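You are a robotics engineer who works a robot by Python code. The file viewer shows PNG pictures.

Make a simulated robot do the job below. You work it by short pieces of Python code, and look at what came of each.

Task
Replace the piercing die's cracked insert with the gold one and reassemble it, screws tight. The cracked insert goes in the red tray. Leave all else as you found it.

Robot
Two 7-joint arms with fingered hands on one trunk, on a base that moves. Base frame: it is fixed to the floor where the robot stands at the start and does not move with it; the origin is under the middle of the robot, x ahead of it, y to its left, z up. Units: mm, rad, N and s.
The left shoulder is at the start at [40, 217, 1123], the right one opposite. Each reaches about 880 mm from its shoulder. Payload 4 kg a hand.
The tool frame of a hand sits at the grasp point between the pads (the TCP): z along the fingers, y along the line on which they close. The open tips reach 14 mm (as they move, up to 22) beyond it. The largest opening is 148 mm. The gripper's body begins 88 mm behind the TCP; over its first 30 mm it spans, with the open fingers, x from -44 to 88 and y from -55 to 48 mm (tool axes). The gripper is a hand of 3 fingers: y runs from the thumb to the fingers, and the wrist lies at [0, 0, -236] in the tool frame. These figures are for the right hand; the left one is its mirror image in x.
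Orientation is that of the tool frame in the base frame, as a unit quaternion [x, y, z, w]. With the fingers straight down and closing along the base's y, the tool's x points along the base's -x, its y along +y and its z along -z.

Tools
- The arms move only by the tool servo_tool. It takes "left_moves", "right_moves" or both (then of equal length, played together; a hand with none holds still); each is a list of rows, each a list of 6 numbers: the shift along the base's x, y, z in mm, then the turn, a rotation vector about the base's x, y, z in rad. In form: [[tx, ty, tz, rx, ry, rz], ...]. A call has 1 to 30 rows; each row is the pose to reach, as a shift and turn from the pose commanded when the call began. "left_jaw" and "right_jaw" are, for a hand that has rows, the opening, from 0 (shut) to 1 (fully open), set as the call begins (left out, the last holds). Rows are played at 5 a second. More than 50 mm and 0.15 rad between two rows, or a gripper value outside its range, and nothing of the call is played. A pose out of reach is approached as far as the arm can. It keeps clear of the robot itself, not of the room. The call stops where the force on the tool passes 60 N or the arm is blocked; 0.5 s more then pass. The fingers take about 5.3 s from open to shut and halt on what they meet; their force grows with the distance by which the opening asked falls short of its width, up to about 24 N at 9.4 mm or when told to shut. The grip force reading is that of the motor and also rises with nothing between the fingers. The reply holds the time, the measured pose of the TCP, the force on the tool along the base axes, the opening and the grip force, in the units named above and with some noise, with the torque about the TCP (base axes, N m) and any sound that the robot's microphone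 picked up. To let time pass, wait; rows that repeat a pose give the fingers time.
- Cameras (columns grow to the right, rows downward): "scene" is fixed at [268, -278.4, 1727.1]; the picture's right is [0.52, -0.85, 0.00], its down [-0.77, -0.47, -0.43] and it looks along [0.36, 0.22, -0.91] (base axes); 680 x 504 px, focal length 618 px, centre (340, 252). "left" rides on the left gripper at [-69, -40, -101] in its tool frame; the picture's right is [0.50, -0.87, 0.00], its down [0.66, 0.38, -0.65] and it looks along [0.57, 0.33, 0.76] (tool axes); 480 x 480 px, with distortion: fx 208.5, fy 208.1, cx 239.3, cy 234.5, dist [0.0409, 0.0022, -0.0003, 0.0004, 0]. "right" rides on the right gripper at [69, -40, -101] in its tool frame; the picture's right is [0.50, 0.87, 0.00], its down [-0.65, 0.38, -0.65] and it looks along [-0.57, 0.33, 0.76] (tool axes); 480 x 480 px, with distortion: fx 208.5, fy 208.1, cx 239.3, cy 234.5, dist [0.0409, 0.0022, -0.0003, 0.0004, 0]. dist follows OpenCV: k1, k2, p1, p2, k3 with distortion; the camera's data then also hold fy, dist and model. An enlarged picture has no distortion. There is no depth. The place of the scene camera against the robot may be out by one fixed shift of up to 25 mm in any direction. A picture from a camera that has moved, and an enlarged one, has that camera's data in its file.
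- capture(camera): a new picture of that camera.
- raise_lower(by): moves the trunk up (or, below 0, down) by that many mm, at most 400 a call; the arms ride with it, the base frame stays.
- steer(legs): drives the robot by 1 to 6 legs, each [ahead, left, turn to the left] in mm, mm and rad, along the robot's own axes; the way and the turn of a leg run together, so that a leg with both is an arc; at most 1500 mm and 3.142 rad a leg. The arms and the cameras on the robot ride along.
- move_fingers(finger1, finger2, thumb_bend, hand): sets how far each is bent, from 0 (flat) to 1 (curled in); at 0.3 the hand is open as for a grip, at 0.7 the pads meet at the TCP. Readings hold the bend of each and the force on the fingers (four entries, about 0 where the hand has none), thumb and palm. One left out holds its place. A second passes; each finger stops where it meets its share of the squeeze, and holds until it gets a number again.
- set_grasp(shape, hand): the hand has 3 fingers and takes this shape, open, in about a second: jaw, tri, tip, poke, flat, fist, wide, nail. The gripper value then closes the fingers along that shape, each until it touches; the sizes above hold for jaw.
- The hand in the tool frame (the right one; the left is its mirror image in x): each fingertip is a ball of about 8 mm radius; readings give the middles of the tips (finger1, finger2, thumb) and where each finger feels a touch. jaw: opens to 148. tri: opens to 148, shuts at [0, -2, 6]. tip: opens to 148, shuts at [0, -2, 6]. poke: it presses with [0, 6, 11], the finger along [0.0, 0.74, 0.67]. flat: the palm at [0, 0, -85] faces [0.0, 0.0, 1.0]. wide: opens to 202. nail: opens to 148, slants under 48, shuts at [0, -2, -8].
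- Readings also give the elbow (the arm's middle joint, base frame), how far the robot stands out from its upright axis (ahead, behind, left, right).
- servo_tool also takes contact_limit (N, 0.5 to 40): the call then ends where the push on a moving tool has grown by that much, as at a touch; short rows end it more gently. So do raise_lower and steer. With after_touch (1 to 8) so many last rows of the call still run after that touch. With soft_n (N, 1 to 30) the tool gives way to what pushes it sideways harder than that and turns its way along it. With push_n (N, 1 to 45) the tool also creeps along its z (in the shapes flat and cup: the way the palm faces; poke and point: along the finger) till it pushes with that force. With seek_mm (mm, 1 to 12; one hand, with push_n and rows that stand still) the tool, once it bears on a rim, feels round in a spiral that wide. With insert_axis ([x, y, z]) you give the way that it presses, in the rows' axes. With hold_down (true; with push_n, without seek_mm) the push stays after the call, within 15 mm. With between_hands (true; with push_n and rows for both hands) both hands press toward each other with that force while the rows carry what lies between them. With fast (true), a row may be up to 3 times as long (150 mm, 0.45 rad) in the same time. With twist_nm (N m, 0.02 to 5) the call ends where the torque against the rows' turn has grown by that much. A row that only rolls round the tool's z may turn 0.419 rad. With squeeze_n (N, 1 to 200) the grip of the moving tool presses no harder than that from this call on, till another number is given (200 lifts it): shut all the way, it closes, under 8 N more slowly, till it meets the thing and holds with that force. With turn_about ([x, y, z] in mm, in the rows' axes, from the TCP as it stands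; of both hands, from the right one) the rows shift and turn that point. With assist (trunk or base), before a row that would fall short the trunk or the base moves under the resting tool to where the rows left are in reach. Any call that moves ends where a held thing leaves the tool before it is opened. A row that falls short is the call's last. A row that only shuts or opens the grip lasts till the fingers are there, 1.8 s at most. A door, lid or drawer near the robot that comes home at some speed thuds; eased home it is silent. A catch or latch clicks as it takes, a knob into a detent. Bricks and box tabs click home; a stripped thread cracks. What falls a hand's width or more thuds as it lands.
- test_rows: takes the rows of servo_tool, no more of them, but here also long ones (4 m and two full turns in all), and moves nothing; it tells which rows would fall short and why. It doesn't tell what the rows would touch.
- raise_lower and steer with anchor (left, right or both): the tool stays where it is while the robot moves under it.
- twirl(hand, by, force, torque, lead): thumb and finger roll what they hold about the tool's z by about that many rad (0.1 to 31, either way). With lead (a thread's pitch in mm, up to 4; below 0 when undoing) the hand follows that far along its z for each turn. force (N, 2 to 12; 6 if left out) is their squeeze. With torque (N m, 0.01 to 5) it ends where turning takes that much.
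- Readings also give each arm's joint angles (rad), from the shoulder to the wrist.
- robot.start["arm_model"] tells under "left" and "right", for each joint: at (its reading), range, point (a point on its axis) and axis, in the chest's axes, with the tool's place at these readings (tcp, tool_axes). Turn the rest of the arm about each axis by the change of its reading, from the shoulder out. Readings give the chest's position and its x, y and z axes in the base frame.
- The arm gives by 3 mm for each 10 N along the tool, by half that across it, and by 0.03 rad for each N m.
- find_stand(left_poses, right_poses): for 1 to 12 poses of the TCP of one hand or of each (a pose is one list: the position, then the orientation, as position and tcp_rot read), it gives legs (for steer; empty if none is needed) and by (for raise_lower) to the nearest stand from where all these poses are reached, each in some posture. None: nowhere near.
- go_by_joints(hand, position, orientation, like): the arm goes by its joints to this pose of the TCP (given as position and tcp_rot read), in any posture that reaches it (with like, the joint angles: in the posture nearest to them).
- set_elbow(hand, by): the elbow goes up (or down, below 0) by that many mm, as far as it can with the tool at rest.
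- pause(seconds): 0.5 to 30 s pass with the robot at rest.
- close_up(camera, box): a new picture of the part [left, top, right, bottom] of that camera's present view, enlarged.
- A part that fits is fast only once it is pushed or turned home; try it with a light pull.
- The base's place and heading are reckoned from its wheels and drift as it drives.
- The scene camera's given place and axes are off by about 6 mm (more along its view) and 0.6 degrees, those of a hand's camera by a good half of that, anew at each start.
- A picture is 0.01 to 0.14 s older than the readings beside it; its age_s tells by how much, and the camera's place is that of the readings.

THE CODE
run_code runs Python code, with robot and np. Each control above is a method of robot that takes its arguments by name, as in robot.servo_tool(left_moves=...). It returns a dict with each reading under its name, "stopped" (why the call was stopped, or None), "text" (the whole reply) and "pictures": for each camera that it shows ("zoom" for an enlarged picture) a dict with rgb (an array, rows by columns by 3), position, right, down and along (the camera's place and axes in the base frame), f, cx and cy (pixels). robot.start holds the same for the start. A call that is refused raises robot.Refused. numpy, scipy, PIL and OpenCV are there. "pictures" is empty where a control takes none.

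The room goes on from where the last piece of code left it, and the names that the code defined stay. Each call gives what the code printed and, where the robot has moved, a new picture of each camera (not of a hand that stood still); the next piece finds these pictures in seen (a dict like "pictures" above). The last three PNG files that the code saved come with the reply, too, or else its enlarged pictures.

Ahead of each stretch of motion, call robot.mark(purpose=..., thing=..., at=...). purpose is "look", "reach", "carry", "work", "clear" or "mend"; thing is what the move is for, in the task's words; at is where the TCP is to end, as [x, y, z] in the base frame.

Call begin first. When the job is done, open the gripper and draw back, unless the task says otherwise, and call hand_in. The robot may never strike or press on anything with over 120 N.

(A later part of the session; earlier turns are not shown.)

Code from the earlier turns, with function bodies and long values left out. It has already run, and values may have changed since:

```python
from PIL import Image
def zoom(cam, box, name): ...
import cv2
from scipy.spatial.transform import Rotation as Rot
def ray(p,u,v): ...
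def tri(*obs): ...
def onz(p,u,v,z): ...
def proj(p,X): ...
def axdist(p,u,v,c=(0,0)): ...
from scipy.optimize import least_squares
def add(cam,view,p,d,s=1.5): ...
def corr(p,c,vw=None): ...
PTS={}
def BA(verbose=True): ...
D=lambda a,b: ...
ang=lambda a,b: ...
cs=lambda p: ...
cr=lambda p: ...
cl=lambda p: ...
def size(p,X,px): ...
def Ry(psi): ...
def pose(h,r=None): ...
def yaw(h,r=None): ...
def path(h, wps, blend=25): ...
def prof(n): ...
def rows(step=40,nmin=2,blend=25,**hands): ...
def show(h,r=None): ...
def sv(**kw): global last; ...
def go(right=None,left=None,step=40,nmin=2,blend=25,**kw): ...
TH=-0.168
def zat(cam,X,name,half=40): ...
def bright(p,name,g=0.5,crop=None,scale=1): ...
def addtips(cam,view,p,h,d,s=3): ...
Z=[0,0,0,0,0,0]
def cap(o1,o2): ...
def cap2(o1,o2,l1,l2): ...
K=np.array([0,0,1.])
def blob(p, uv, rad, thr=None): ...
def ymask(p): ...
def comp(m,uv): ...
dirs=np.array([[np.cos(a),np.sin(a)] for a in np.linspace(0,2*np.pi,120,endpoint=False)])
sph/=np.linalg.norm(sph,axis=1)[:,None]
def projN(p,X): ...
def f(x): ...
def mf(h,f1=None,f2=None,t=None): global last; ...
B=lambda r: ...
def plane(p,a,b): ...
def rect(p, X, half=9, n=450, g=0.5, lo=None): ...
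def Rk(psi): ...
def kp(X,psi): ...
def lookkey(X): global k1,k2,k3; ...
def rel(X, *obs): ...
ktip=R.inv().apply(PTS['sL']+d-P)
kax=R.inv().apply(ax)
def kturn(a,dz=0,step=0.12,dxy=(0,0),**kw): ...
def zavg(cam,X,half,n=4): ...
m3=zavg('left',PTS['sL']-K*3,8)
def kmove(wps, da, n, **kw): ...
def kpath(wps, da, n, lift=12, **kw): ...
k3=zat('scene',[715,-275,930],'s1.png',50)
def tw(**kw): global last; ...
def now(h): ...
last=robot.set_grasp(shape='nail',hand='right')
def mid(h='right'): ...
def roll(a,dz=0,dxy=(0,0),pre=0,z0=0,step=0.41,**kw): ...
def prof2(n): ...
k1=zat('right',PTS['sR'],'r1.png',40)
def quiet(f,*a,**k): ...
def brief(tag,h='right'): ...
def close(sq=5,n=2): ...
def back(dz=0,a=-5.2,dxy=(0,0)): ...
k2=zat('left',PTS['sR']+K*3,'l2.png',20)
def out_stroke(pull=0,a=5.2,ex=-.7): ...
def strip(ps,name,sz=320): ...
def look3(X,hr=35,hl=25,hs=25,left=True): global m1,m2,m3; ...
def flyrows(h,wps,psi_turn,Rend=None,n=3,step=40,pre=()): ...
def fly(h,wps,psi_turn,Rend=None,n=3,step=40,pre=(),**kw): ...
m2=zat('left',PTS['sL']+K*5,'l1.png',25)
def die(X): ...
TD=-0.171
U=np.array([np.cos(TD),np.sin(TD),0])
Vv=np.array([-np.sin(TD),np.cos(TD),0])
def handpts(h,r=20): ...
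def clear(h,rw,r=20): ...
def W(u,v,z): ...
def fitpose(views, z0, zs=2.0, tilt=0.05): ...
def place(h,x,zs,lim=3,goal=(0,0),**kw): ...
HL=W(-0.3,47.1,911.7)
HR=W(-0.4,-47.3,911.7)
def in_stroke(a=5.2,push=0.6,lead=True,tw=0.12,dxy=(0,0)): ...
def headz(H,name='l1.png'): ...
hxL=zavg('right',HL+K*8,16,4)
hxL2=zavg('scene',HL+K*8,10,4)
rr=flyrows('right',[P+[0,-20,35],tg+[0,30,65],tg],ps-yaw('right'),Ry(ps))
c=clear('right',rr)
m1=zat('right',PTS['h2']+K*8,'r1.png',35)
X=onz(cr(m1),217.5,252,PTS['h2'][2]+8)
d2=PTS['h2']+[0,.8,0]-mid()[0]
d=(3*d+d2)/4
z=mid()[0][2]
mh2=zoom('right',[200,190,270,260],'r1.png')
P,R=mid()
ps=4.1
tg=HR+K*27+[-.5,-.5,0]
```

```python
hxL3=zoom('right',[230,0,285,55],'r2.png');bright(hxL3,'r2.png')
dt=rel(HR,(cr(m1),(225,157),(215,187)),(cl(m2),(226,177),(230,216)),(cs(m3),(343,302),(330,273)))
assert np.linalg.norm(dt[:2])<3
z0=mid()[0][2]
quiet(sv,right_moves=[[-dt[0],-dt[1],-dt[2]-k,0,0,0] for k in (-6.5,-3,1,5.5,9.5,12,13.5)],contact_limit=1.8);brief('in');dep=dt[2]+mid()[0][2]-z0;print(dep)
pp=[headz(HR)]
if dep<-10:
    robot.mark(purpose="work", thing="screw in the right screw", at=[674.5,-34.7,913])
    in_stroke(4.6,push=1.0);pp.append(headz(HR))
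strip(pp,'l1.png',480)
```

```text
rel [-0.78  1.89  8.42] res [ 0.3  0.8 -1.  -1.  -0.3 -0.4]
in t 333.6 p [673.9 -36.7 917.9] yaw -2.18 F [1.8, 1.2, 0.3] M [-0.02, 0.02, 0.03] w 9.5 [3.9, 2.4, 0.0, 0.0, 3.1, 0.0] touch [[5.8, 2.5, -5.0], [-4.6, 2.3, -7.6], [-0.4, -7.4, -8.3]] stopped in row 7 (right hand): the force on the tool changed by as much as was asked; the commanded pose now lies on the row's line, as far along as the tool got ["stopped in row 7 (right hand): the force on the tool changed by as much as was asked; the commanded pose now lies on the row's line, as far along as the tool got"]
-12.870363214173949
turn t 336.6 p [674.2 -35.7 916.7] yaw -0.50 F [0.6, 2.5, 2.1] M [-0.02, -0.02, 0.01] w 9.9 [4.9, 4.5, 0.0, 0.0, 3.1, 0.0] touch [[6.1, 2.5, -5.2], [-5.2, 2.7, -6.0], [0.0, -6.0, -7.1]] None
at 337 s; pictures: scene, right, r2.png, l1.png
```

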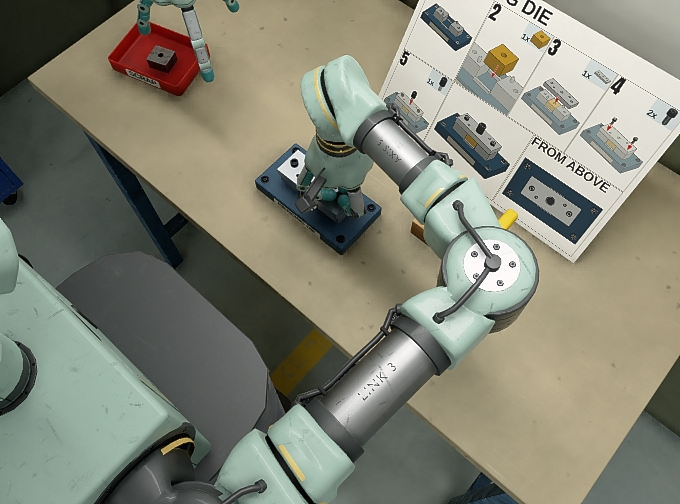

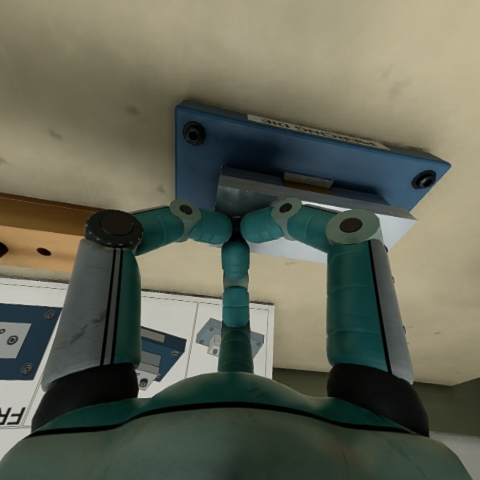

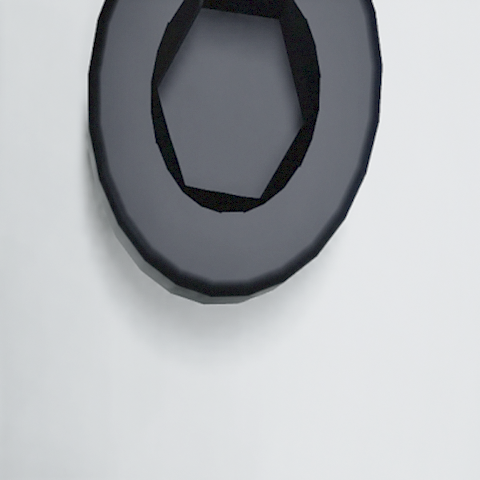

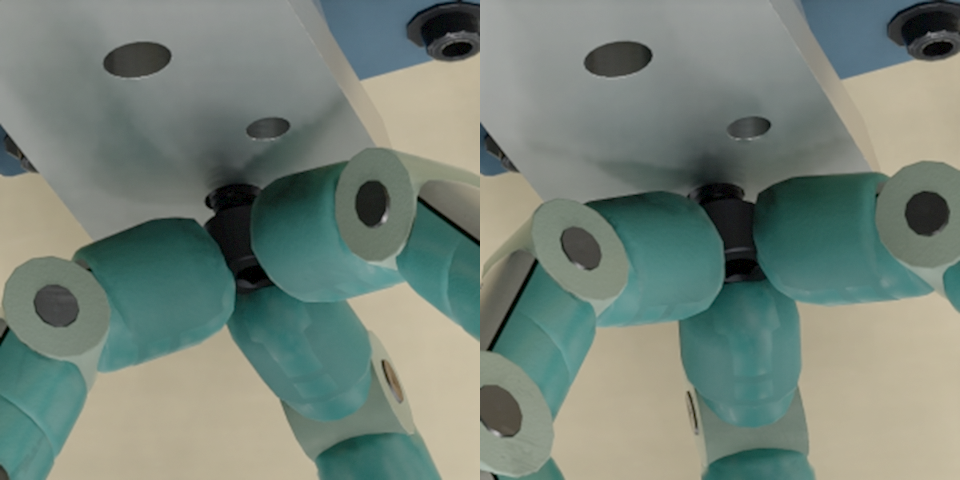

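```python
pp=[]
back(-2.3,a=5.2,dxy=(.3,1.1));close(6);assert last['right_gripper_width']>7.5
in_stroke(push=0.1);pp.append(headz(HR));assert not last['stopped']
for i in range(3):
    dz=float(np.clip((913.7,913.3,913.0)[i]-mid()[0][2],0,1.2))
    back(dz,a=5.2);close(6 if i<2 else 5);assert last['right_gripper_width']>7.5
    in_stroke(push=0 if i<2 else -0.6,tw=0.12 if i<2 else 0.1);pp.append(headz(HR))
    if last['stopped']:break
strip(pp,'l1.png',400)
print(proj(cl(pp[-1]),HR+K*8)*400/480,proj(cl(pp[-1]),W(10.55,-29.3,911.7))*400/480)
```

```text
back t 340.8 p [674.2 -35.6 913.4] yaw -1.58 F [0.0, 0.2, 0.0] M [-0.03, 0.0, 0.01] w 20.4 [0.0, 0.0, 0.0, 0.0, 0.0, 0.0] touch None None 
close t 341.9 p [673.8 -35.9 913.5] yaw -1.58 F [-0.32, 0.01, 0.32] M [0.0, -0.04, 0.0] w 10.2 [2.9, 2.9, 0.1, 0.0, 3.0, 0.0] touch [[5.8, 2.8, -6.1], [-5.9, 2.7, -6.6], [-0.1, -7.8, -6.2]] None 
turn t 345.3 p [673.6 -35.2 912.9] yaw -0.49 F [-0.9, -0.2, 0.1] M [-0.02, 0.0, 0.01] w 9.9 [4.3, 3.5, 0.1, 0.1, 3.9, 0.0] touch [[4.7, 4.3, -8.7], [-5.5, 3.3, -6.8], [0.7, -6.3, -7.6]] None 
back t 349.5 p [675.2 -35.9 913.8] yaw -1.58 F [-0.2, -0.8, 1.3] M [0.01, -0.02, 0.01] w 20.7 [0.1, 0.0, 0.1, 0.0, 0.0, 0.1] touch None None 
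close t 350.9 p [674.8 -34.3 913.9] yaw -1.58 F [0.42, 0.48, 0.41] M [0.02, 0.0, -0.01] w 8.6 [4.1, 3.5, 0.1, 0.0, 2.9, 0.0] touch [[5.4, 3.1, -6.9], [-5.7, 3.4, -6.6], [0.5, -5.4, -7.0]] None 
turn t 354.2 p [674.  -34.6 913.1] yaw -0.50 F [0.0, 1.1, 0.8] M [0.04, 0.0, -0.02] w 8.7 [5.4, 4.2, 0.0, 0.1, 4.2, 0.0] touch [[5.6, 2.3, -5.5], [-6.5, 2.1, -6.9], [0.7, -6.6, -8.3]] None 
back t 358.6 p [673.8 -35.2 912.7] yaw -1.58 F [0.2, -0.1, 0.5] M [-0.01, -0.01, -0.01] w 21.9 [0.5, 0.0, 0.0, 0.1, 0.2, 0.1] touch [[16.6, 9.5, 0.3], None, None] None 
close t 359.7 p [673.7 -35.  912.6] yaw -1.58 F [-0.11, 0.17, 0.96] M [-0.02, 0.05, -0.02] w 10.1 [4.0, 3.7, 0.0, 0.0, 3.9, 0.1] touch [[5.2, 4.3, -8.5], [-4.9, 1.3, -7.9], [0.4, -7.0, -8.2]] None 
turn t 363.0 p [674.6 -34.5 912.4] yaw -0.50 F [2.0, 0.6, 0.6] M [-0.03, 0.01, 0.03] w 10.1 [4.8, 4.7, 0.0, 0.1, 4.3, 0.0] touch [[4.8, 3.4, -6.1], [-6.2, 2.5, -7.6], [1.5, -5.9, -8.5]] None 
back t 367.2 p [673.5 -35.7 913.2] yaw -1.58 F [0.0, -0.4, 0.9] M [0.0, 0.01, 0.01] w 20.7 [0.1, 0.1, 0.1, 0.0, 0.9, 0.1] touch [None, None, [-0.4, -16.4, -0.8]] None 
close t 368.3 p [675.  -34.8 912. ] yaw -1.58 F [0.49, -0.18, 1.48] M [0.03, 0.03, 0.02] w 9.8 [3.9, 4.3, 0.1, 0.0, 3.8, 0.0] touch [[5.6, 3.7, -8.0], [-4.8, 2.1, -7.1], [1.4, -6.9, -6.7]] None 
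turn t 371.6 p [674.8 -35.7 912.6] yaw -0.49 F [1.3, 0.4, 0.5] M [0.01, 0.04, 0.05] w 9.7 [4.6, 5.8, 0.1, 0.1, 4.2, 0.0] touch [[5.7, 3.1, -6.7], [-6.9, 2.5, -6.2], [-0.1, -7.2, -7.5]] None 
[204.04 198.04] [221.09 100.24]
at 372 s; pictures: scene, right, l1.png
```

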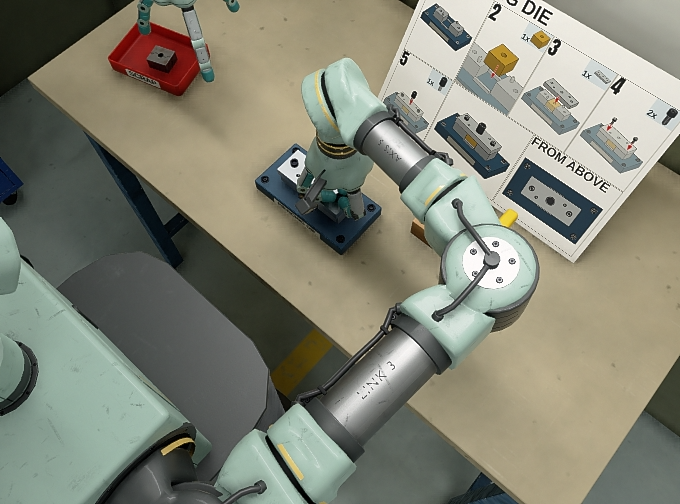

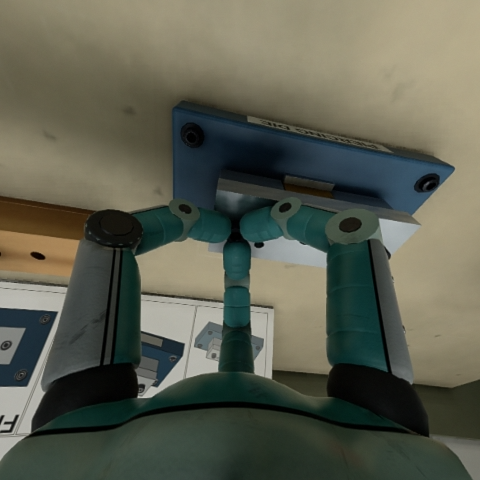

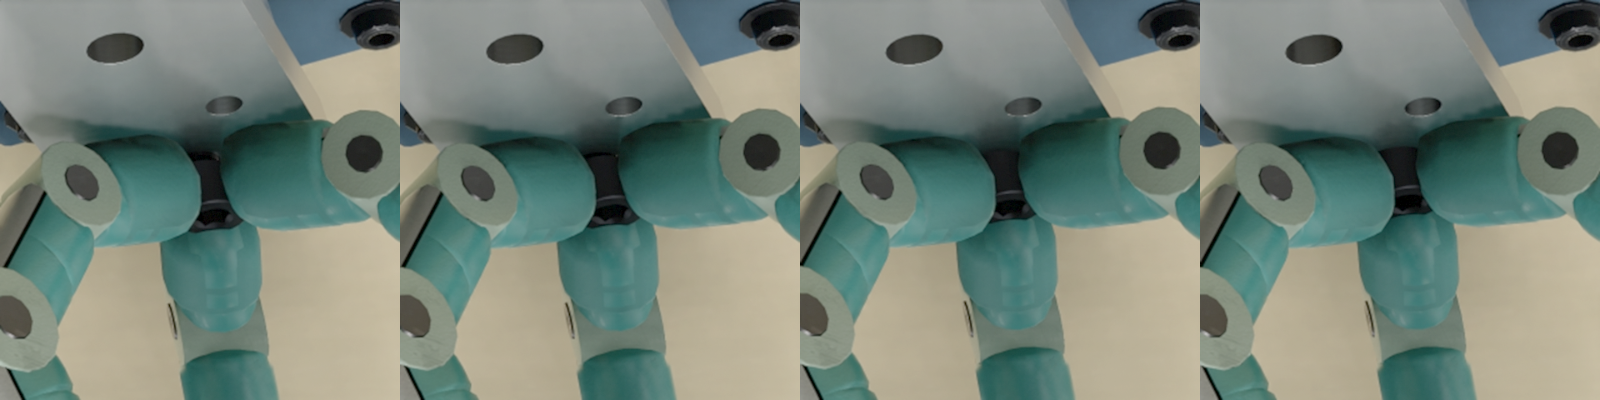

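```python
robot.mark(purpose="clear", thing="right screw", at=[675,-36,940])
quiet(sv,right_moves=[Z,[0,0,.7,0,0,0],[0,0,5,0,0,0],[0,0,15,0,0,0.02],[0,-1,28,0,0,.06]],right_jaw=0.17);brief('up')
hxR=zavg('right',HR+K*8,16,4)
robot.mark(purpose="reach", thing="hex key", at=[715,-275,971])
P,R=mid();tg=np.array([714.8,-275,1001])
rr=flyrows('right',[P+[0,-5,90],[690,-120,1050],tg+[0,10,35],tg],TD-yaw('right'),Ry(TD),n=11);c=clear('right',rr,44);print(len(rr),c);assert c.min()>8
sv(right_moves=rr,right_jaw=0.5,squeeze_n=200)
d1=zat('right',[715,-275,960],'r1.png',75)
hs1=zavg('scene',HL+K*8,10,4);hs2=zavg('scene',HR+K*8,10,4)
ims=[rect(cr(hxL3),HL+K*3,lo=110,g=.6),rect(cs(hs1),HL+K*8,lo=70,g=.6),rect(cr(hxR),HR+K*8,lo=70,g=.6),rect(cs(hs2),HR+K*8,lo=70,g=.6)]
Image.fromarray(np.vstack([np.hstack(ims[:2]),np.hstack(ims[2:])])).save('hex.png')
sil=[(cr(d1),comp(ymask(d1),(250,230)))]
def f(x):
    c,a,hs,rr=np.r_[x[:2],965.1],x[2],np.array([42.8,8.95,8.75]),5.1
    cor=np.array([[i,j,k] for i in(-1,1) for j in(-1,1) for k in(-1,1)])*(hs-rr)
    X=(Rot.from_rotvec([0,0,a]).apply(cor)[:,None]+rr*sph[None]).reshape(-1,3)+c
    return np.concatenate([(projN(p,X)@dirs.T).max(0)-(s@dirs.T).max(0)-.3 for p,s in sil])
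sk=least_squares(f,[715,-275,-.18]);print(sk.x.round(3).tolist(),sk.fun.std(),now('right')[0],mid()[0])
```

```text
up t 373.9 p [672.7 -35.1 939.8] yaw -0.44 F [0.6, 0.2, -0.3] M [0.01, 0.0, -0.03] w 25.0 [0.0, 0.0, 0.0, 0.0, 0.0, 0.0] touch None None 
12 [140. 143. 135. 118.  97.  75.  55.  37.  29.  28.  17.  13.]
right t 377.4 stop None | p [714.9, -275.8, 1001.5] yaw -0.168 z [0.002, -0.002] F [0.4, 0.7, 0.0] M [0.03, 0.0, 0.0] w 74.1 ff 0.0 [0.0, 0.0, 0.1, 0.0, 0.0, 0.1] bend [0.5, 0.5, 0.5] tips [[39.0, 21.4, 5.9], [-39.4, 21.3, 5.7], [0.2, -44.8, 6.0]] j [1.918, 0.59, -1.789, 1.401, -1.925, 1.944, 1.71]
["right joints allow a turn about the tool's z of: [1.396, -4.712]"]
[716.446, -267.363, -0.17] 0.7108871711982195 [ 716.13 -275.51 1002.4 ] [ 715.52 -275.66 1001.95]
at 377 s; pictures: scene, right, r1.png, hex.png
```

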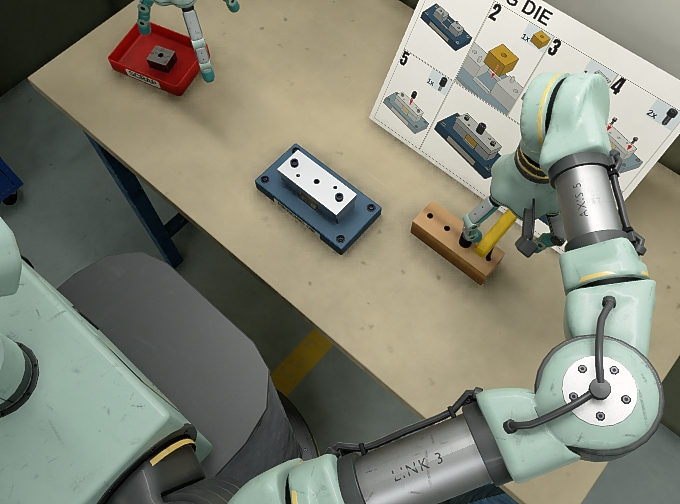

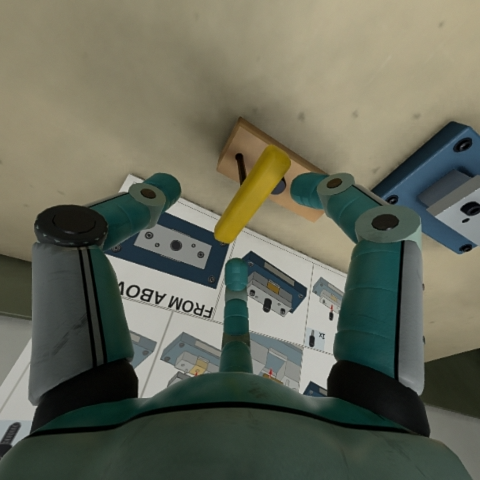

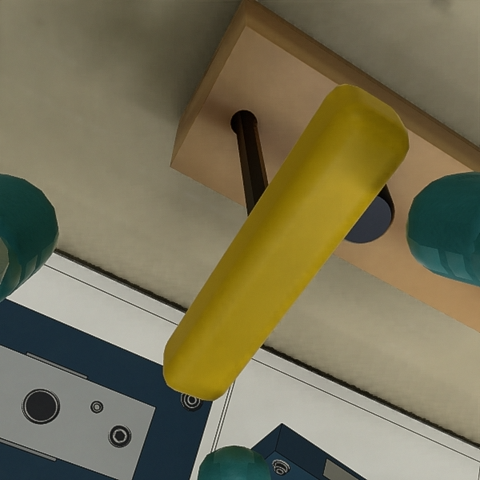

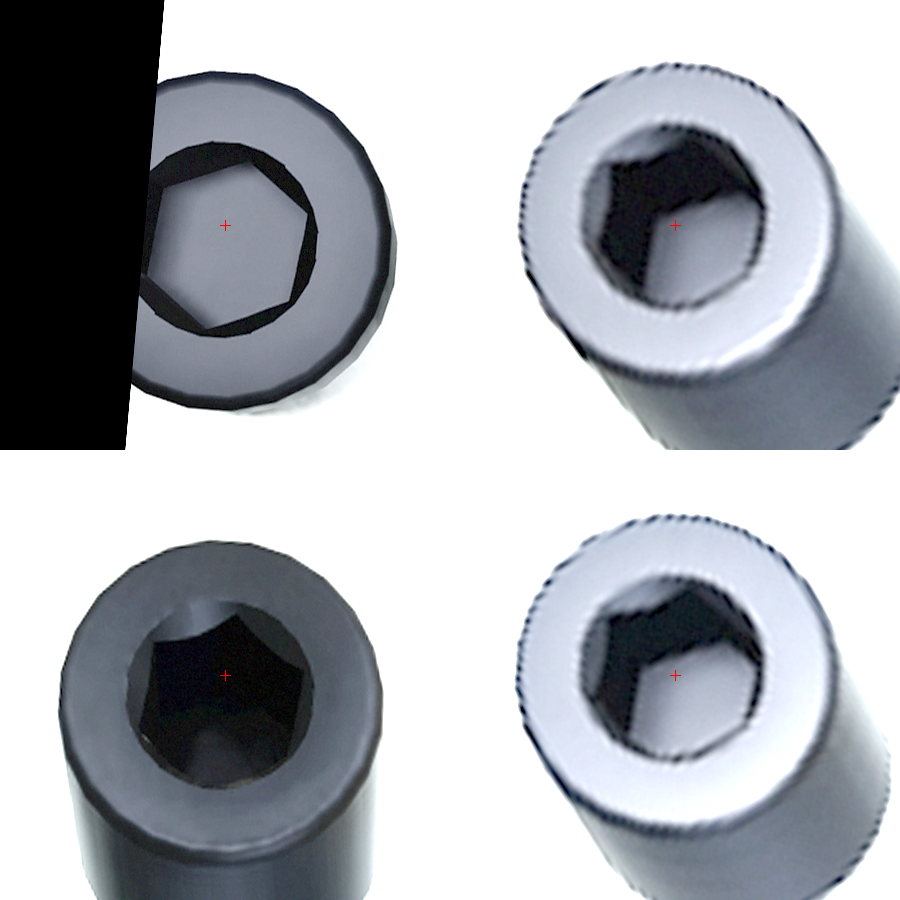

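```python
P,R=mid();KC=np.array([714.8,-275.2,0])
quiet(sv,right_moves=[list(KC+Vv*v+K*z-P)+[0,0,0] for v,z in((5,998),(8,990),(8,979),(7,972),(3,971.2),(0,971.2))]);brief('down')
quiet(mf,'right',B(36),B(36),B(18.5));brief('near');print(last['right_fingertips'])
mf('right',B(22),B(22),B(6))
```

```text
down t 379.2 p [ 715.  -275.4  970.7] yaw -0.17 F [0.6, -0.7, -0.2] M [0.04, 0.02, 0.0] w 74.1 [0.0, 0.1, 0.0, 0.0, 0.0, 0.0] touch None None 
near t 380.1 p [ 714.9 -275.6  970.4] yaw -0.17 F [-0.03, -0.02, -0.25] M [0.0, 0.01, -0.03] w 34.6 [0.0, 0.0, 0.0, 0.0, 0.1, 0.0] touch None None 
[[32.7, 19.7, 5.4], [-33.1, 18.7, 5.8], [0.3, -19.3, 5.6]]
right t 381.4 stop None | p [716.3, -274.7, 970.1] yaw -0.168 z [0.004, -0.0] F [0.4, 0.8, 1.6] M [0.14, -0.07, 0.05] w 23.0 ff 18.1 [9.2, 9.2, 0.0, 0.0, 17.4, 0.1] bend [0.56, 0.56, 0.7] tips [[25.4, 20.3, 8.3], [-26.2, 20.3, 9.4], [-0.4, -7.2, 6.0]] j [1.857, 0.604, -1.778, 1.436, -1.943, 1.887, 1.761]
['left_mean force: [-0.11, -0.17, 0.01]', 'right_mean force: [0.4, 0.06, 1.8]', 'right_touch: [[25.1, 16.0, 8.2], [-26.2, 14.3, 9.0], [0.2, -3.8, 5.8]]']
at 381 s; pictures: scene, right
```

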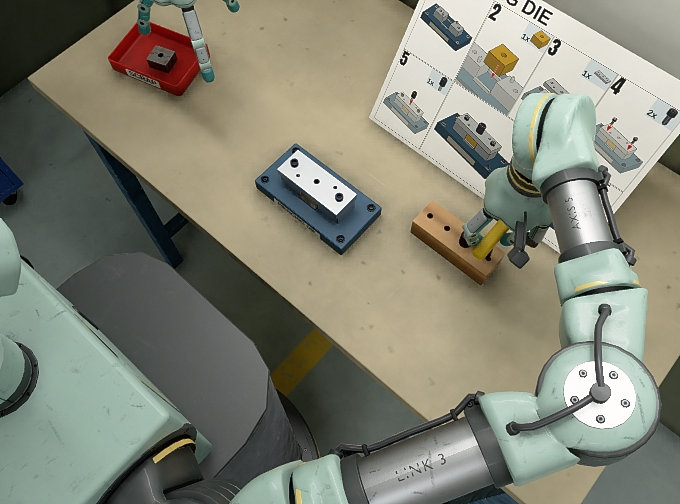

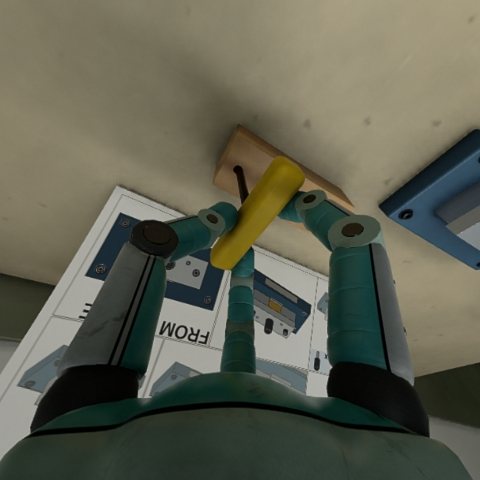

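```python
robot.mark(purpose="carry", thing="hex key to the left screw", at=[698,50,1026])
ktip0,kax0=ktip.copy(),kax.copy()
o=-7*Vv
sv(right_moves=[list(o*f+K*z)+list(U*0.17*f) for f,z in ((.5,0),(1,1.5),(1,7),(1,17),(1,31),(1,47),(1,60))])
e4=zoom('right',[218,140,268,190],'r2.png');bright(e4,'r2.png')
e5=zat('scene',[715,-275,950],'s1.png',35);bright(e5,'s1.png',.6)
P,R=now('right');print(proj(cr(e4),P+R.apply(ktip0)),proj(cs(e5),P+R.apply(ktip0)))
```

```text
right t 383.2 stop None | p [714.8, -281.5, 1031.1] yaw -0.169 z [0.03, 0.169] F [-0.1, -1.3, -0.6] M [-0.02, 0.01, 0.01] w 22.7 ff 20.3 [9.7, 9.8, 0.0, 0.1, 19.5, 0.0] bend [0.56, 0.56, 0.71] tips [[24.8, 22.6, 10.1], [-26.2, 21.1, 8.6], [1.0, -6.7, 5.1]] j [1.913, 0.663, -1.703, 1.349, -1.826, 1.943, 1.625]
['right_touch: [[25.2, 17.3, 8.6], [-26.1, 16.1, 7.7], [0.2, -1.9, 5.6]]', "right joints allow a turn about the tool's z of: [1.396, -4.538]"]
[ 93.03 134.61] [300.59 305.  ]
at 383 s; pictures: scene, right, r2.png, s1.png
```

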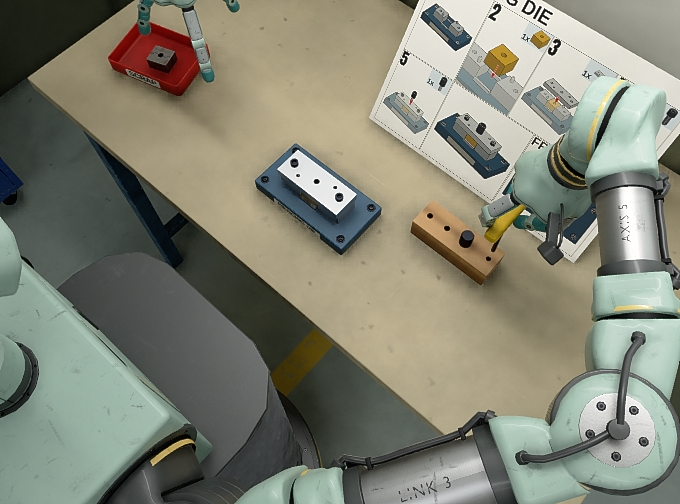

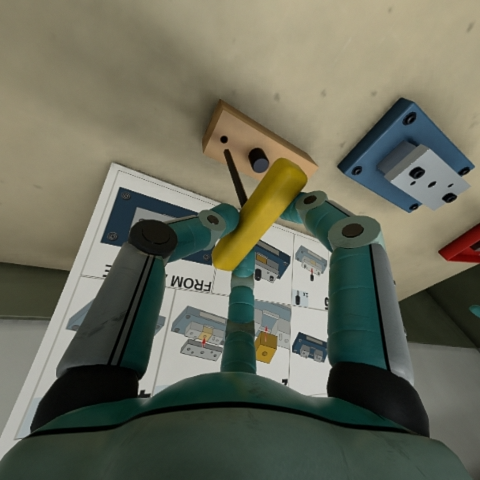

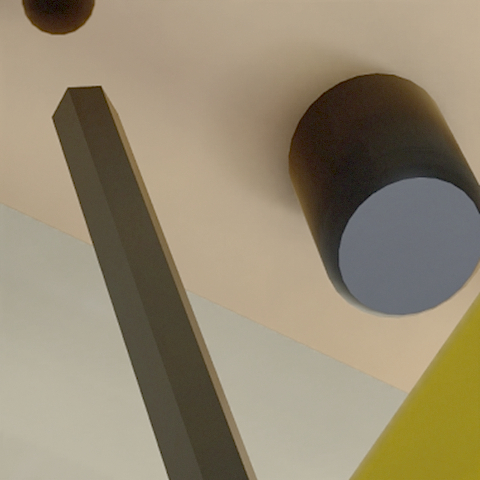

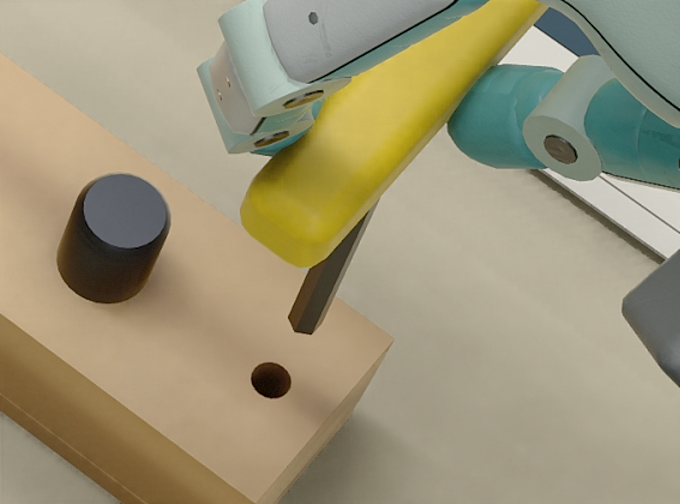

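```python
P,R=now('right');o_,d_=ray(cr(e4),86,116);ot,dt_=R.inv().apply(o_-P),R.inv().apply(d_)
ktip=ot+dt_*(113.3-ot[2])/dt_[2];print(ktip,R.inv().apply(tri((cr(e4),86,116),(cs(e5),306,320))[0]-P))
axk=np.cross(plane(cr(e4),(86,116),(212,478)),plane(cs(e5),(306,320),(330.5,270)));axk/=np.linalg.norm(axk);axk*=-np.sign(axk[2]);print(R.inv().apply(axk).round(3).tolist())
# use the hand camera's plane, with the handle level between the two fingers
n_=R.inv().apply(plane(cr(e4),(86,116),(212,478)));k_=np.cross(n_,[1,0,0.01]);k_*=np.sign(k_[2])/np.linalg.norm(k_);print(k_.round(3).tolist(),kax0.round(3).tolist())
kax=k_
PK=-0.2+np.pi/3
tg,Rt=kp(HL+K*(8+6),PK);P,R=mid()
fly('right',[P+[0,30,50],tg+[0,-25,35],tg],PK-yaw('right'),Rt,n=12);show('right')
lookkey(HL+K*12)
```

```text
[  0.44 -12.2  113.3 ] [  1.96 -13.02 110.08]
[-0.049, -0.176, 0.983]
[-0.01, -0.217, 0.976] [-0.002, -0.202, 0.979]
fly t 387.0 p [ 700.9   50.  1038.3] yaw 0.84 F [-1.0, -0.2, 0.1] M [-0.03, 0.02, -0.02] w 22.7 [9.8, 9.9, 0.0, 0.0, 19.6, 0.0] touch [[24.7, 16.8, 8.0], [-26.0, 15.9, 7.6], [-0.1, -1.9, 5.8]] None 
right t 387.0 stop None | p [700.6, 49.7, 1037.8] yaw 0.842 z [-0.169, 0.133] F [-1.0, -0.2, 0.1] M [-0.03, 0.02, -0.02] w 22.7 ff 19.5 [9.8, 9.9, 0.0, 0.0, 19.6, 0.0] bend [0.56, 0.56, 0.71] tips [[24.8, 22.6, 10.1], [-26.2, 21.1, 8.6], [1.0, -6.7, 5.1]] j [1.911, -0.068, -1.658, 1.037, -1.674, 2.007, 1.0]
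tip [690.07  56.56 924.54] [array([241.8 , 220.12]), array([249.54, 261.72]), array([349.97, 261.94])]
at 387 s; pictures: scene, right, r1.png, l1.png, s1.png
```

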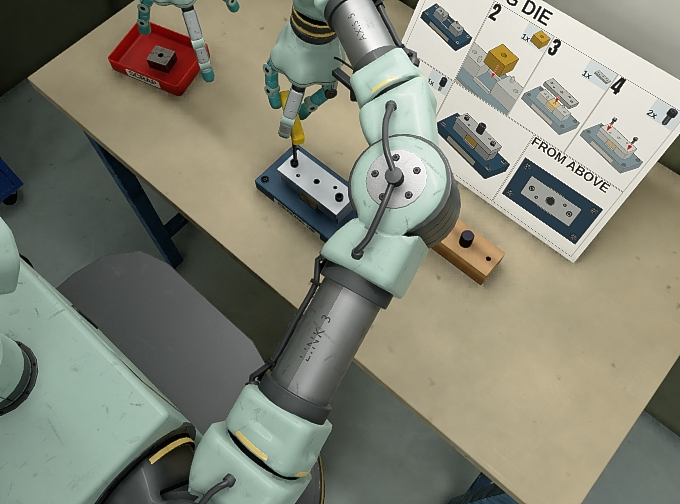

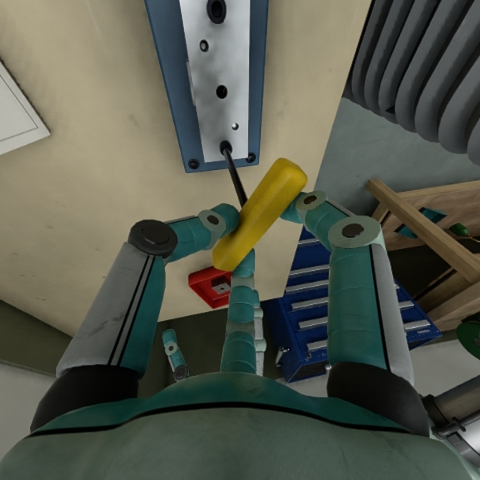

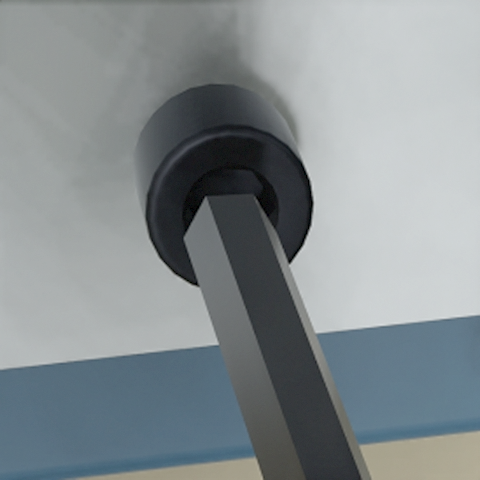

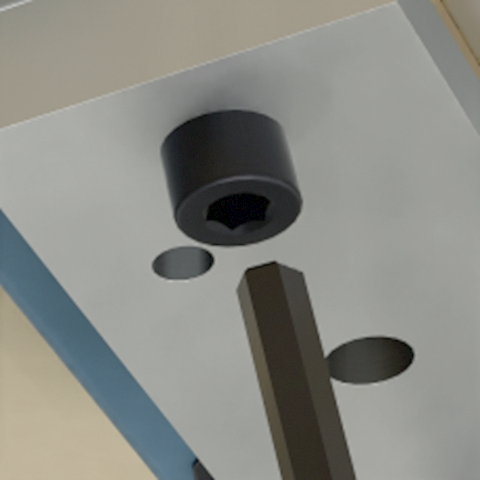

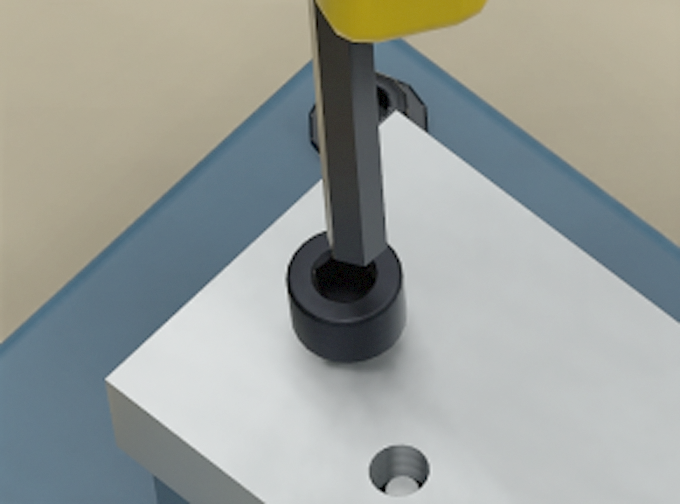

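```python
SL=PTS['sL'].copy();SR=PTS['sR'].copy();print(SL,SR)
d=rel(SL,(cr(k1),(230,209),(229.5,236)),(cl(k2),(238,212),(270,282)),(cs(k3),(345,274),(355,239)))
ax=np.linalg.svd(np.array([plane(cr(k1),(229.5,236),(317,478)),plane(cl(k2),(270,282),(319,478)),plane(cs(k3),(355,239),(342,45))]))[2][2];ax*=-np.sign(ax[2]);print(ax.round(3).tolist())
P,R=mid();ktip=R.inv().apply(SL+d-P);kax=R.inv().apply(ax);print(ktip,kax)
assert np.linalg.norm(d[:2])<3.5
rv=list(np.cross(ax,-K))
sv(right_moves=[[-d[0],-d[1],z]+rv for z in (-1,-d[2]+2.5,-d[2]+1,-d[2]-.5,-d[2]-2,-d[2]-3.5,-d[2]-5,-d[2]-6.2)],contact_limit=3,turn_about=list(map(float,R.apply(ktip))))
P,R=mid();print(P+R.apply(ktip)-SL)
lookkey(HL+K*12)
```

```text
[690.8   58.28 919.78] [674.76 -34.63 919.71]
rel [ 0.81 -1.68  7.58] res [ 0.5 -0.1 -1.5 -0.4  2.  -1.4]
[0.003, 0.039, -0.999]
[ -0.05 -12.86 110.81] [-0.04 -0.19  0.98]
right t 389.5 stop stopped in row 8 (right hand): the force on the tool changed by as much as was asked; the commanded pose now lies on the row's line, as far along as the tool got | p [700.7, 55.0, 1027.4] yaw 0.839 z [-0.172, 0.097] F [0.2, 0.3, 0.5] M [0.04, 0.02, -0.01] w 22.6 ff 19.4 [9.6, 9.8, 0.0, 0.1, 19.3, 0.1] bend [0.56, 0.56, 0.71] tips [[24.0, 22.4, 9.5], [-26.2, 21.1, 8.6], [1.0, -6.7, 5.1]] j [1.904, -0.101, -1.684, 1.019, -1.686, 2.011, 1.004]
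['right_touch: [[24.9, 17.3, 7.0], [-25.8, 16.3, 8.6], [-0.6, -1.1, 5.8]]', "right joints allow a turn about the tool's z of: [2.094, -3.84]", "stopped in row 8 (right hand): the force on the tool changed by as much as was asked; the commanded pose now lies on the row's line, as far along as the tool got"]
[-0.14 -0.98 -3.63]
tip [691.03  57.37 916.3 ] [array([218.15, 179.86]), array([237.01, 185.66]), array([353.51, 293.36])]
at 389 s; pictures: scene, right, r1.png, l1.png, s1.png
```

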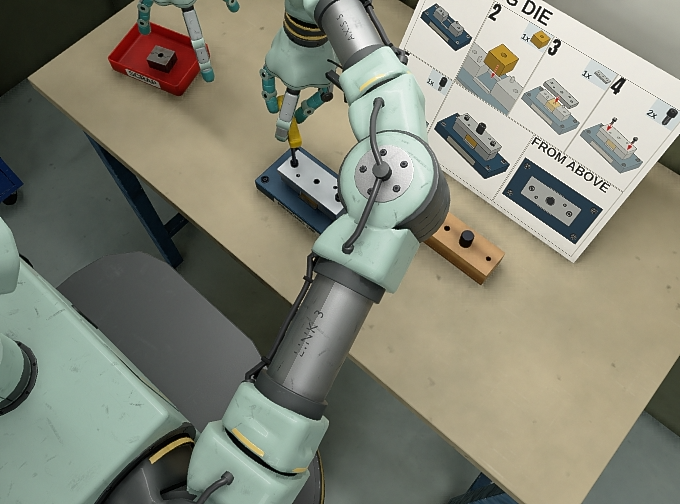

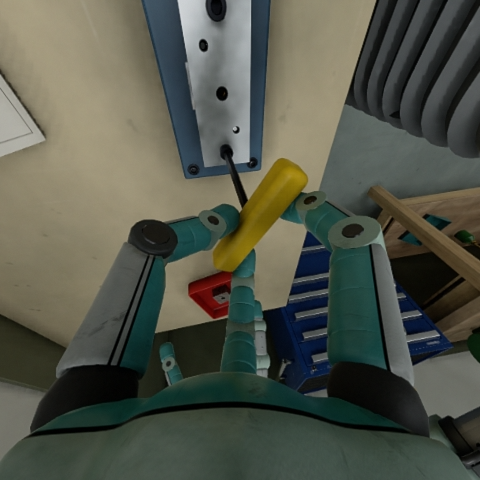

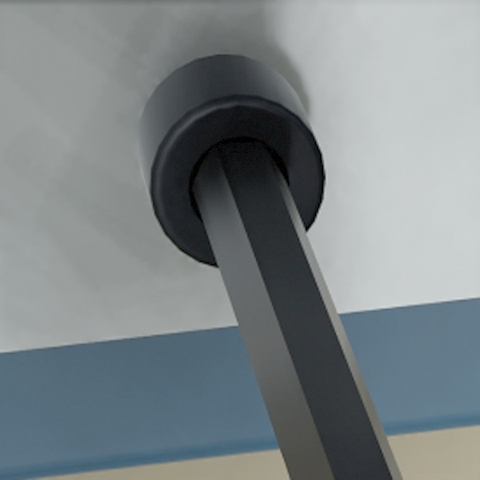

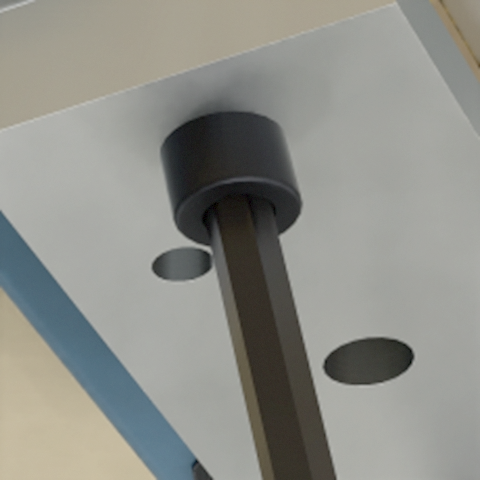

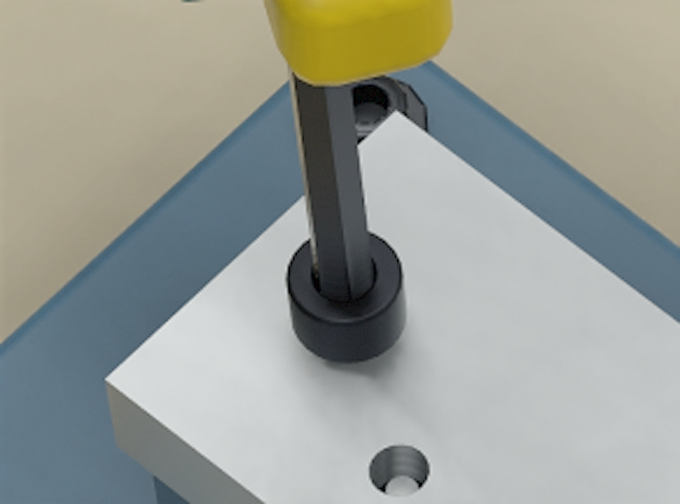

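```python
robot.mark(purpose="work", thing="tighten the left screw", at=list(map(float,pose('right')[0])))
def keyyaw(name=None):
    p=robot.close_up(camera='right',box=[180,130,340,290])['pictures']['zoom'];m=ymask(p)
    n,l,st,_=cv2.connectedComponentsWithStats(m);i=1+np.argmax(st[1:,4]);ys,xs=np.nonzero(l==i);s_=np.c_[xs,ys]
    P,R=now('right');q=cr(p);hs,rr=np.array([42.8,8.95,8.75]),5.1
    cor=np.array([[i,j,k] for i in(-1,1) for j in(-1,1) for k in(-1,1)])*(hs-rr)
    def f(x):
        X=(Rot.from_rotvec([0,0,x[3]]).apply(cor)[:,None]+rr*sph[None]).reshape(-1,3)+x[:3]
        return (projN(q,X)@dirs.T).max(0)-(s_@dirs.T).max(0)-.3
    s=least_squares(f,np.r_[P+R.apply([0,8,6]),yaw('right')]);print('handle',s.x[:3],'yaw %.3f'%s.x[3],'rms %.1f'%s.fun.std())
    if name: Image.fromarray(p['rgb']).save(name)
    return s.x
keyyaw()
kturn(-0.35,dz=-1.2,step=0.07,twist_nm=0.45)
keyyaw('r2.png')
k2=zat('left',HL+K*12,'l1.png',15);bright(k2,'l1.png',.6)
```

```text
handle [ 689.51   57.05 1024.06] yaw 0.828 rms 0.7
right t 390.9 stop None | p [698.2, 52.4, 1026.3] yaw 0.485 z [-0.126, 0.153] F [1.6, -0.1, 2.9] M [0.02, -0.06, 0.01] w 22.3 ff 19.1 [9.4, 10.0, 0.1, 0.0, 19.5, 0.1] bend [0.56, 0.56, 0.71] tips [[24.0, 22.4, 9.5], [-26.2, 22.4, 9.4], [1.0, -6.7, 5.1]] j [1.88, -0.031, -1.621, 1.138, -1.703, 1.927, 1.461]
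['right_touch: [[25.8, 16.8, 6.5], [-25.3, 16.0, 8.1], [0.6, -1.1, 5.7]]', "right joints allow a turn about the tool's z of: [1.571, -4.363]"]
handle [ 690.07   57.78 1023.58] yaw 0.483 rms 0.6
at 391 s; pictures: scene, right, r2.png, l1.png
```

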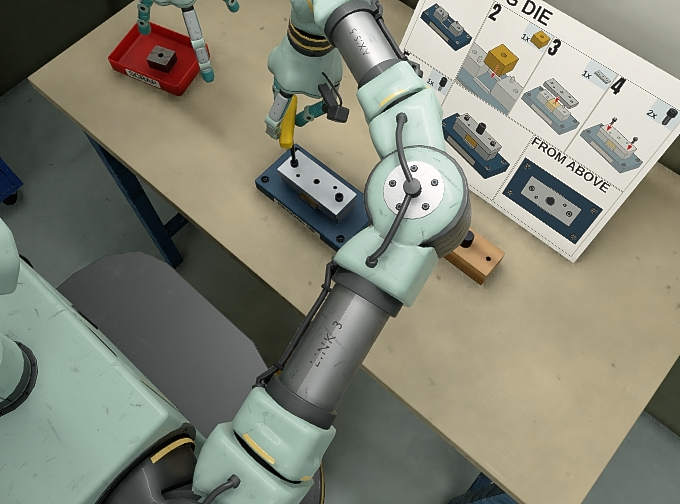

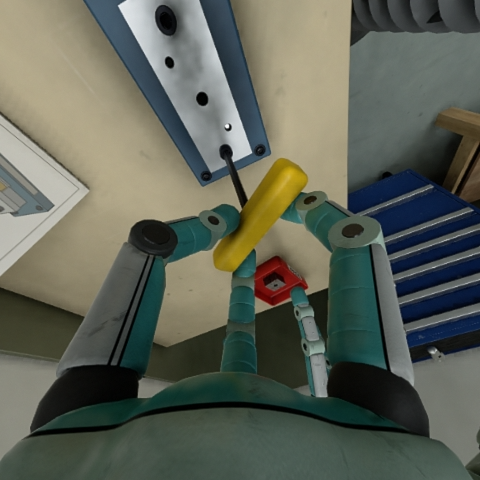

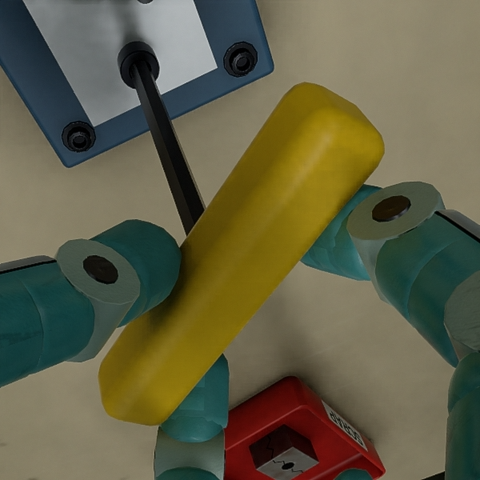

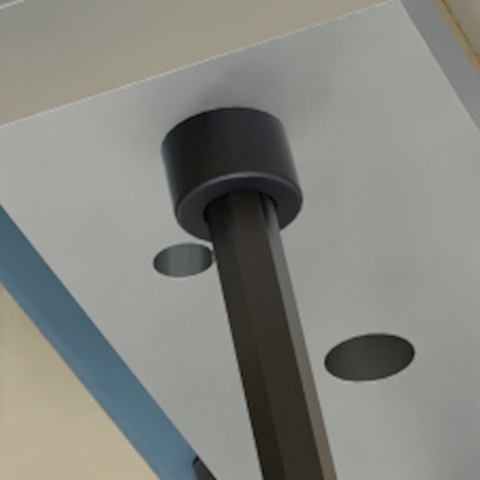

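```python
kturn(-1.2,dz=-0.3,step=0.08,twist_nm=0.3)
keyyaw('r2.png')
k2=zat('left',HL+K*12,'l1.png',15);bright(k2,'l1.png',.6)
```

```text
right t 395.9 stop stopped in row 15 (right hand): the torque grew by the amount asked; the commanded pose is now the measured one | p [688.7, 48.8, 1026.8] yaw -0.667 z [0.086, 0.17] F [1.8, 0.4, 0.3] M [-0.04, -0.02, 0.23] w 20.1 ff 14.0 [5.0, 10.0, 0.0, 0.1, 13.7, 0.0] bend [0.58, 0.56, 0.7] tips [[23.5, 15.2, 8.2], [-23.2, 23.4, 8.1], [-0.5, -9.4, 6.8]] j [1.847, 0.087, -1.506, 1.48, -1.894, 1.794, 2.911]
['right_touch: [[23.1, 10.6, 7.4], [-26.7, 18.6, 3.1], [1.4, -5.4, 8.1]]', "right joints allow a turn about the tool's z of: [0.524, -5.934]", 'stopped in row 15 (right hand): the torque grew by the amount asked; the commanded pose is now the measured one']
handle [ 687.84   56.22 1024.07] yaw -0.505 rms 0.5
at 396 s; pictures: scene, right, r2.png, l1.png
```

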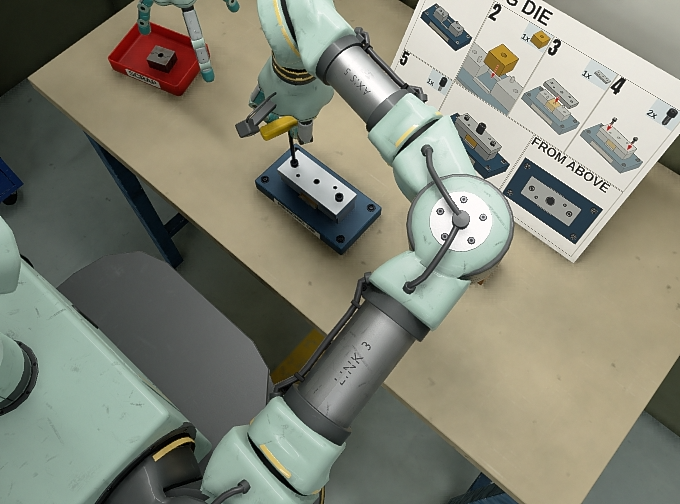

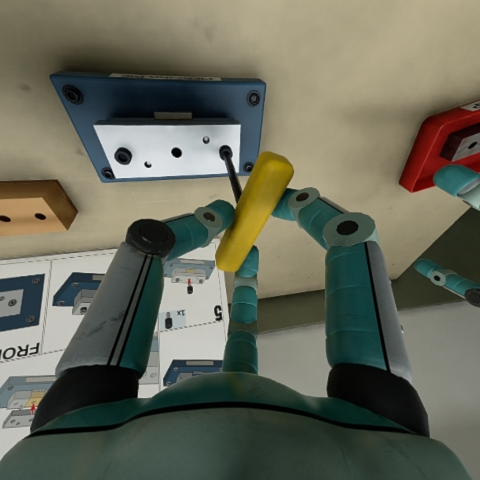

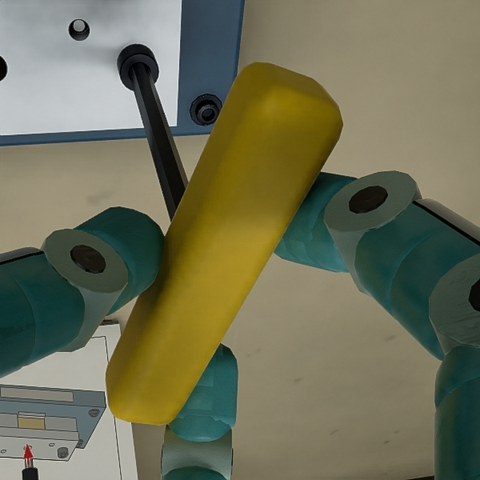

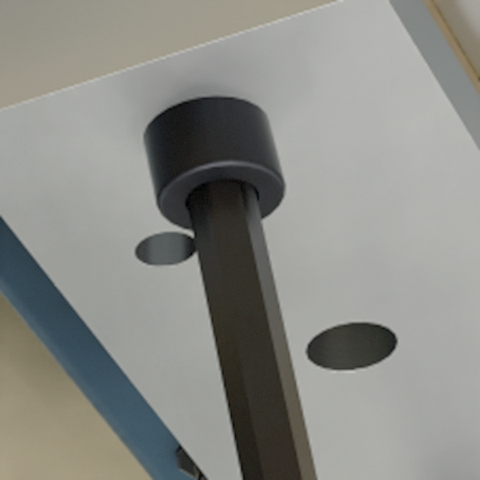

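```python
mf('right',t=0.745)
keyyaw()
kturn(-0.2,dz=-0.5,step=0.05,twist_nm=0.22)
keyyaw('r2.png')
k2=zat('left',HL+K*12,'l1.png',15);bright(k2,'l1.png',.6)
```

```text
right t 396.9 stop None | p [689.1, 48.9, 1026.3] yaw -0.667 z [0.087, 0.172] F [2.4, 1.1, 1.1] M [-0.02, -0.02, 0.17] w 20.1 ff 13.8 [4.8, 9.9, 0.0, 0.1, 12.8, 0.1] bend [0.58, 0.56, 0.69] tips [[23.5, 15.2, 8.2], [-22.6, 22.9, 7.9], [-0.9, -10.1, 6.8]] j [1.845, 0.089, -1.506, 1.484, -1.895, 1.792, 2.913]
['left_mean force: [-0.32, -0.18, -0.37]', 'right_mean force: [2.4, 0.76, 0.13]', 'right_touch: [[22.5, 10.0, 7.1], [-27.6, 18.0, 2.5], [0.8, -5.2, 7.0]]']
handle [ 688.4    55.89 1023.93] yaw -0.505 rms 0.6
right t 398.5 stop None | p [687.4, 48.9, 1026.0] yaw -0.862 z [0.123, 0.154] F [4.2, 0.0, 1.2] M [-0.1, 0.03, 0.4] w 19.0 ff 16.0 [3.6, 13.5, 0.0, 0.0, 14.8, 0.0] bend [0.59, 0.57, 0.69] tips [[23.7, 14.5, 8.0], [-21.5, 24.7, 8.0], [-0.9, -10.1, 6.8]] j [1.691, 0.059, -1.281, 1.52, -2.253, 2.082, 3.018]
['right_touch: [[21.5, 9.1, 6.5], [-29.3, 21.5, 0.1], [1.6, -4.4, 6.9]]', "right joints allow a turn about the tool's z of: [0.349, -6.109]"]
handle [ 686.84   56.51 1024.87] yaw -0.627 rms 1.9
at 398 s; pictures: scene, right, r2.png, l1.png
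```

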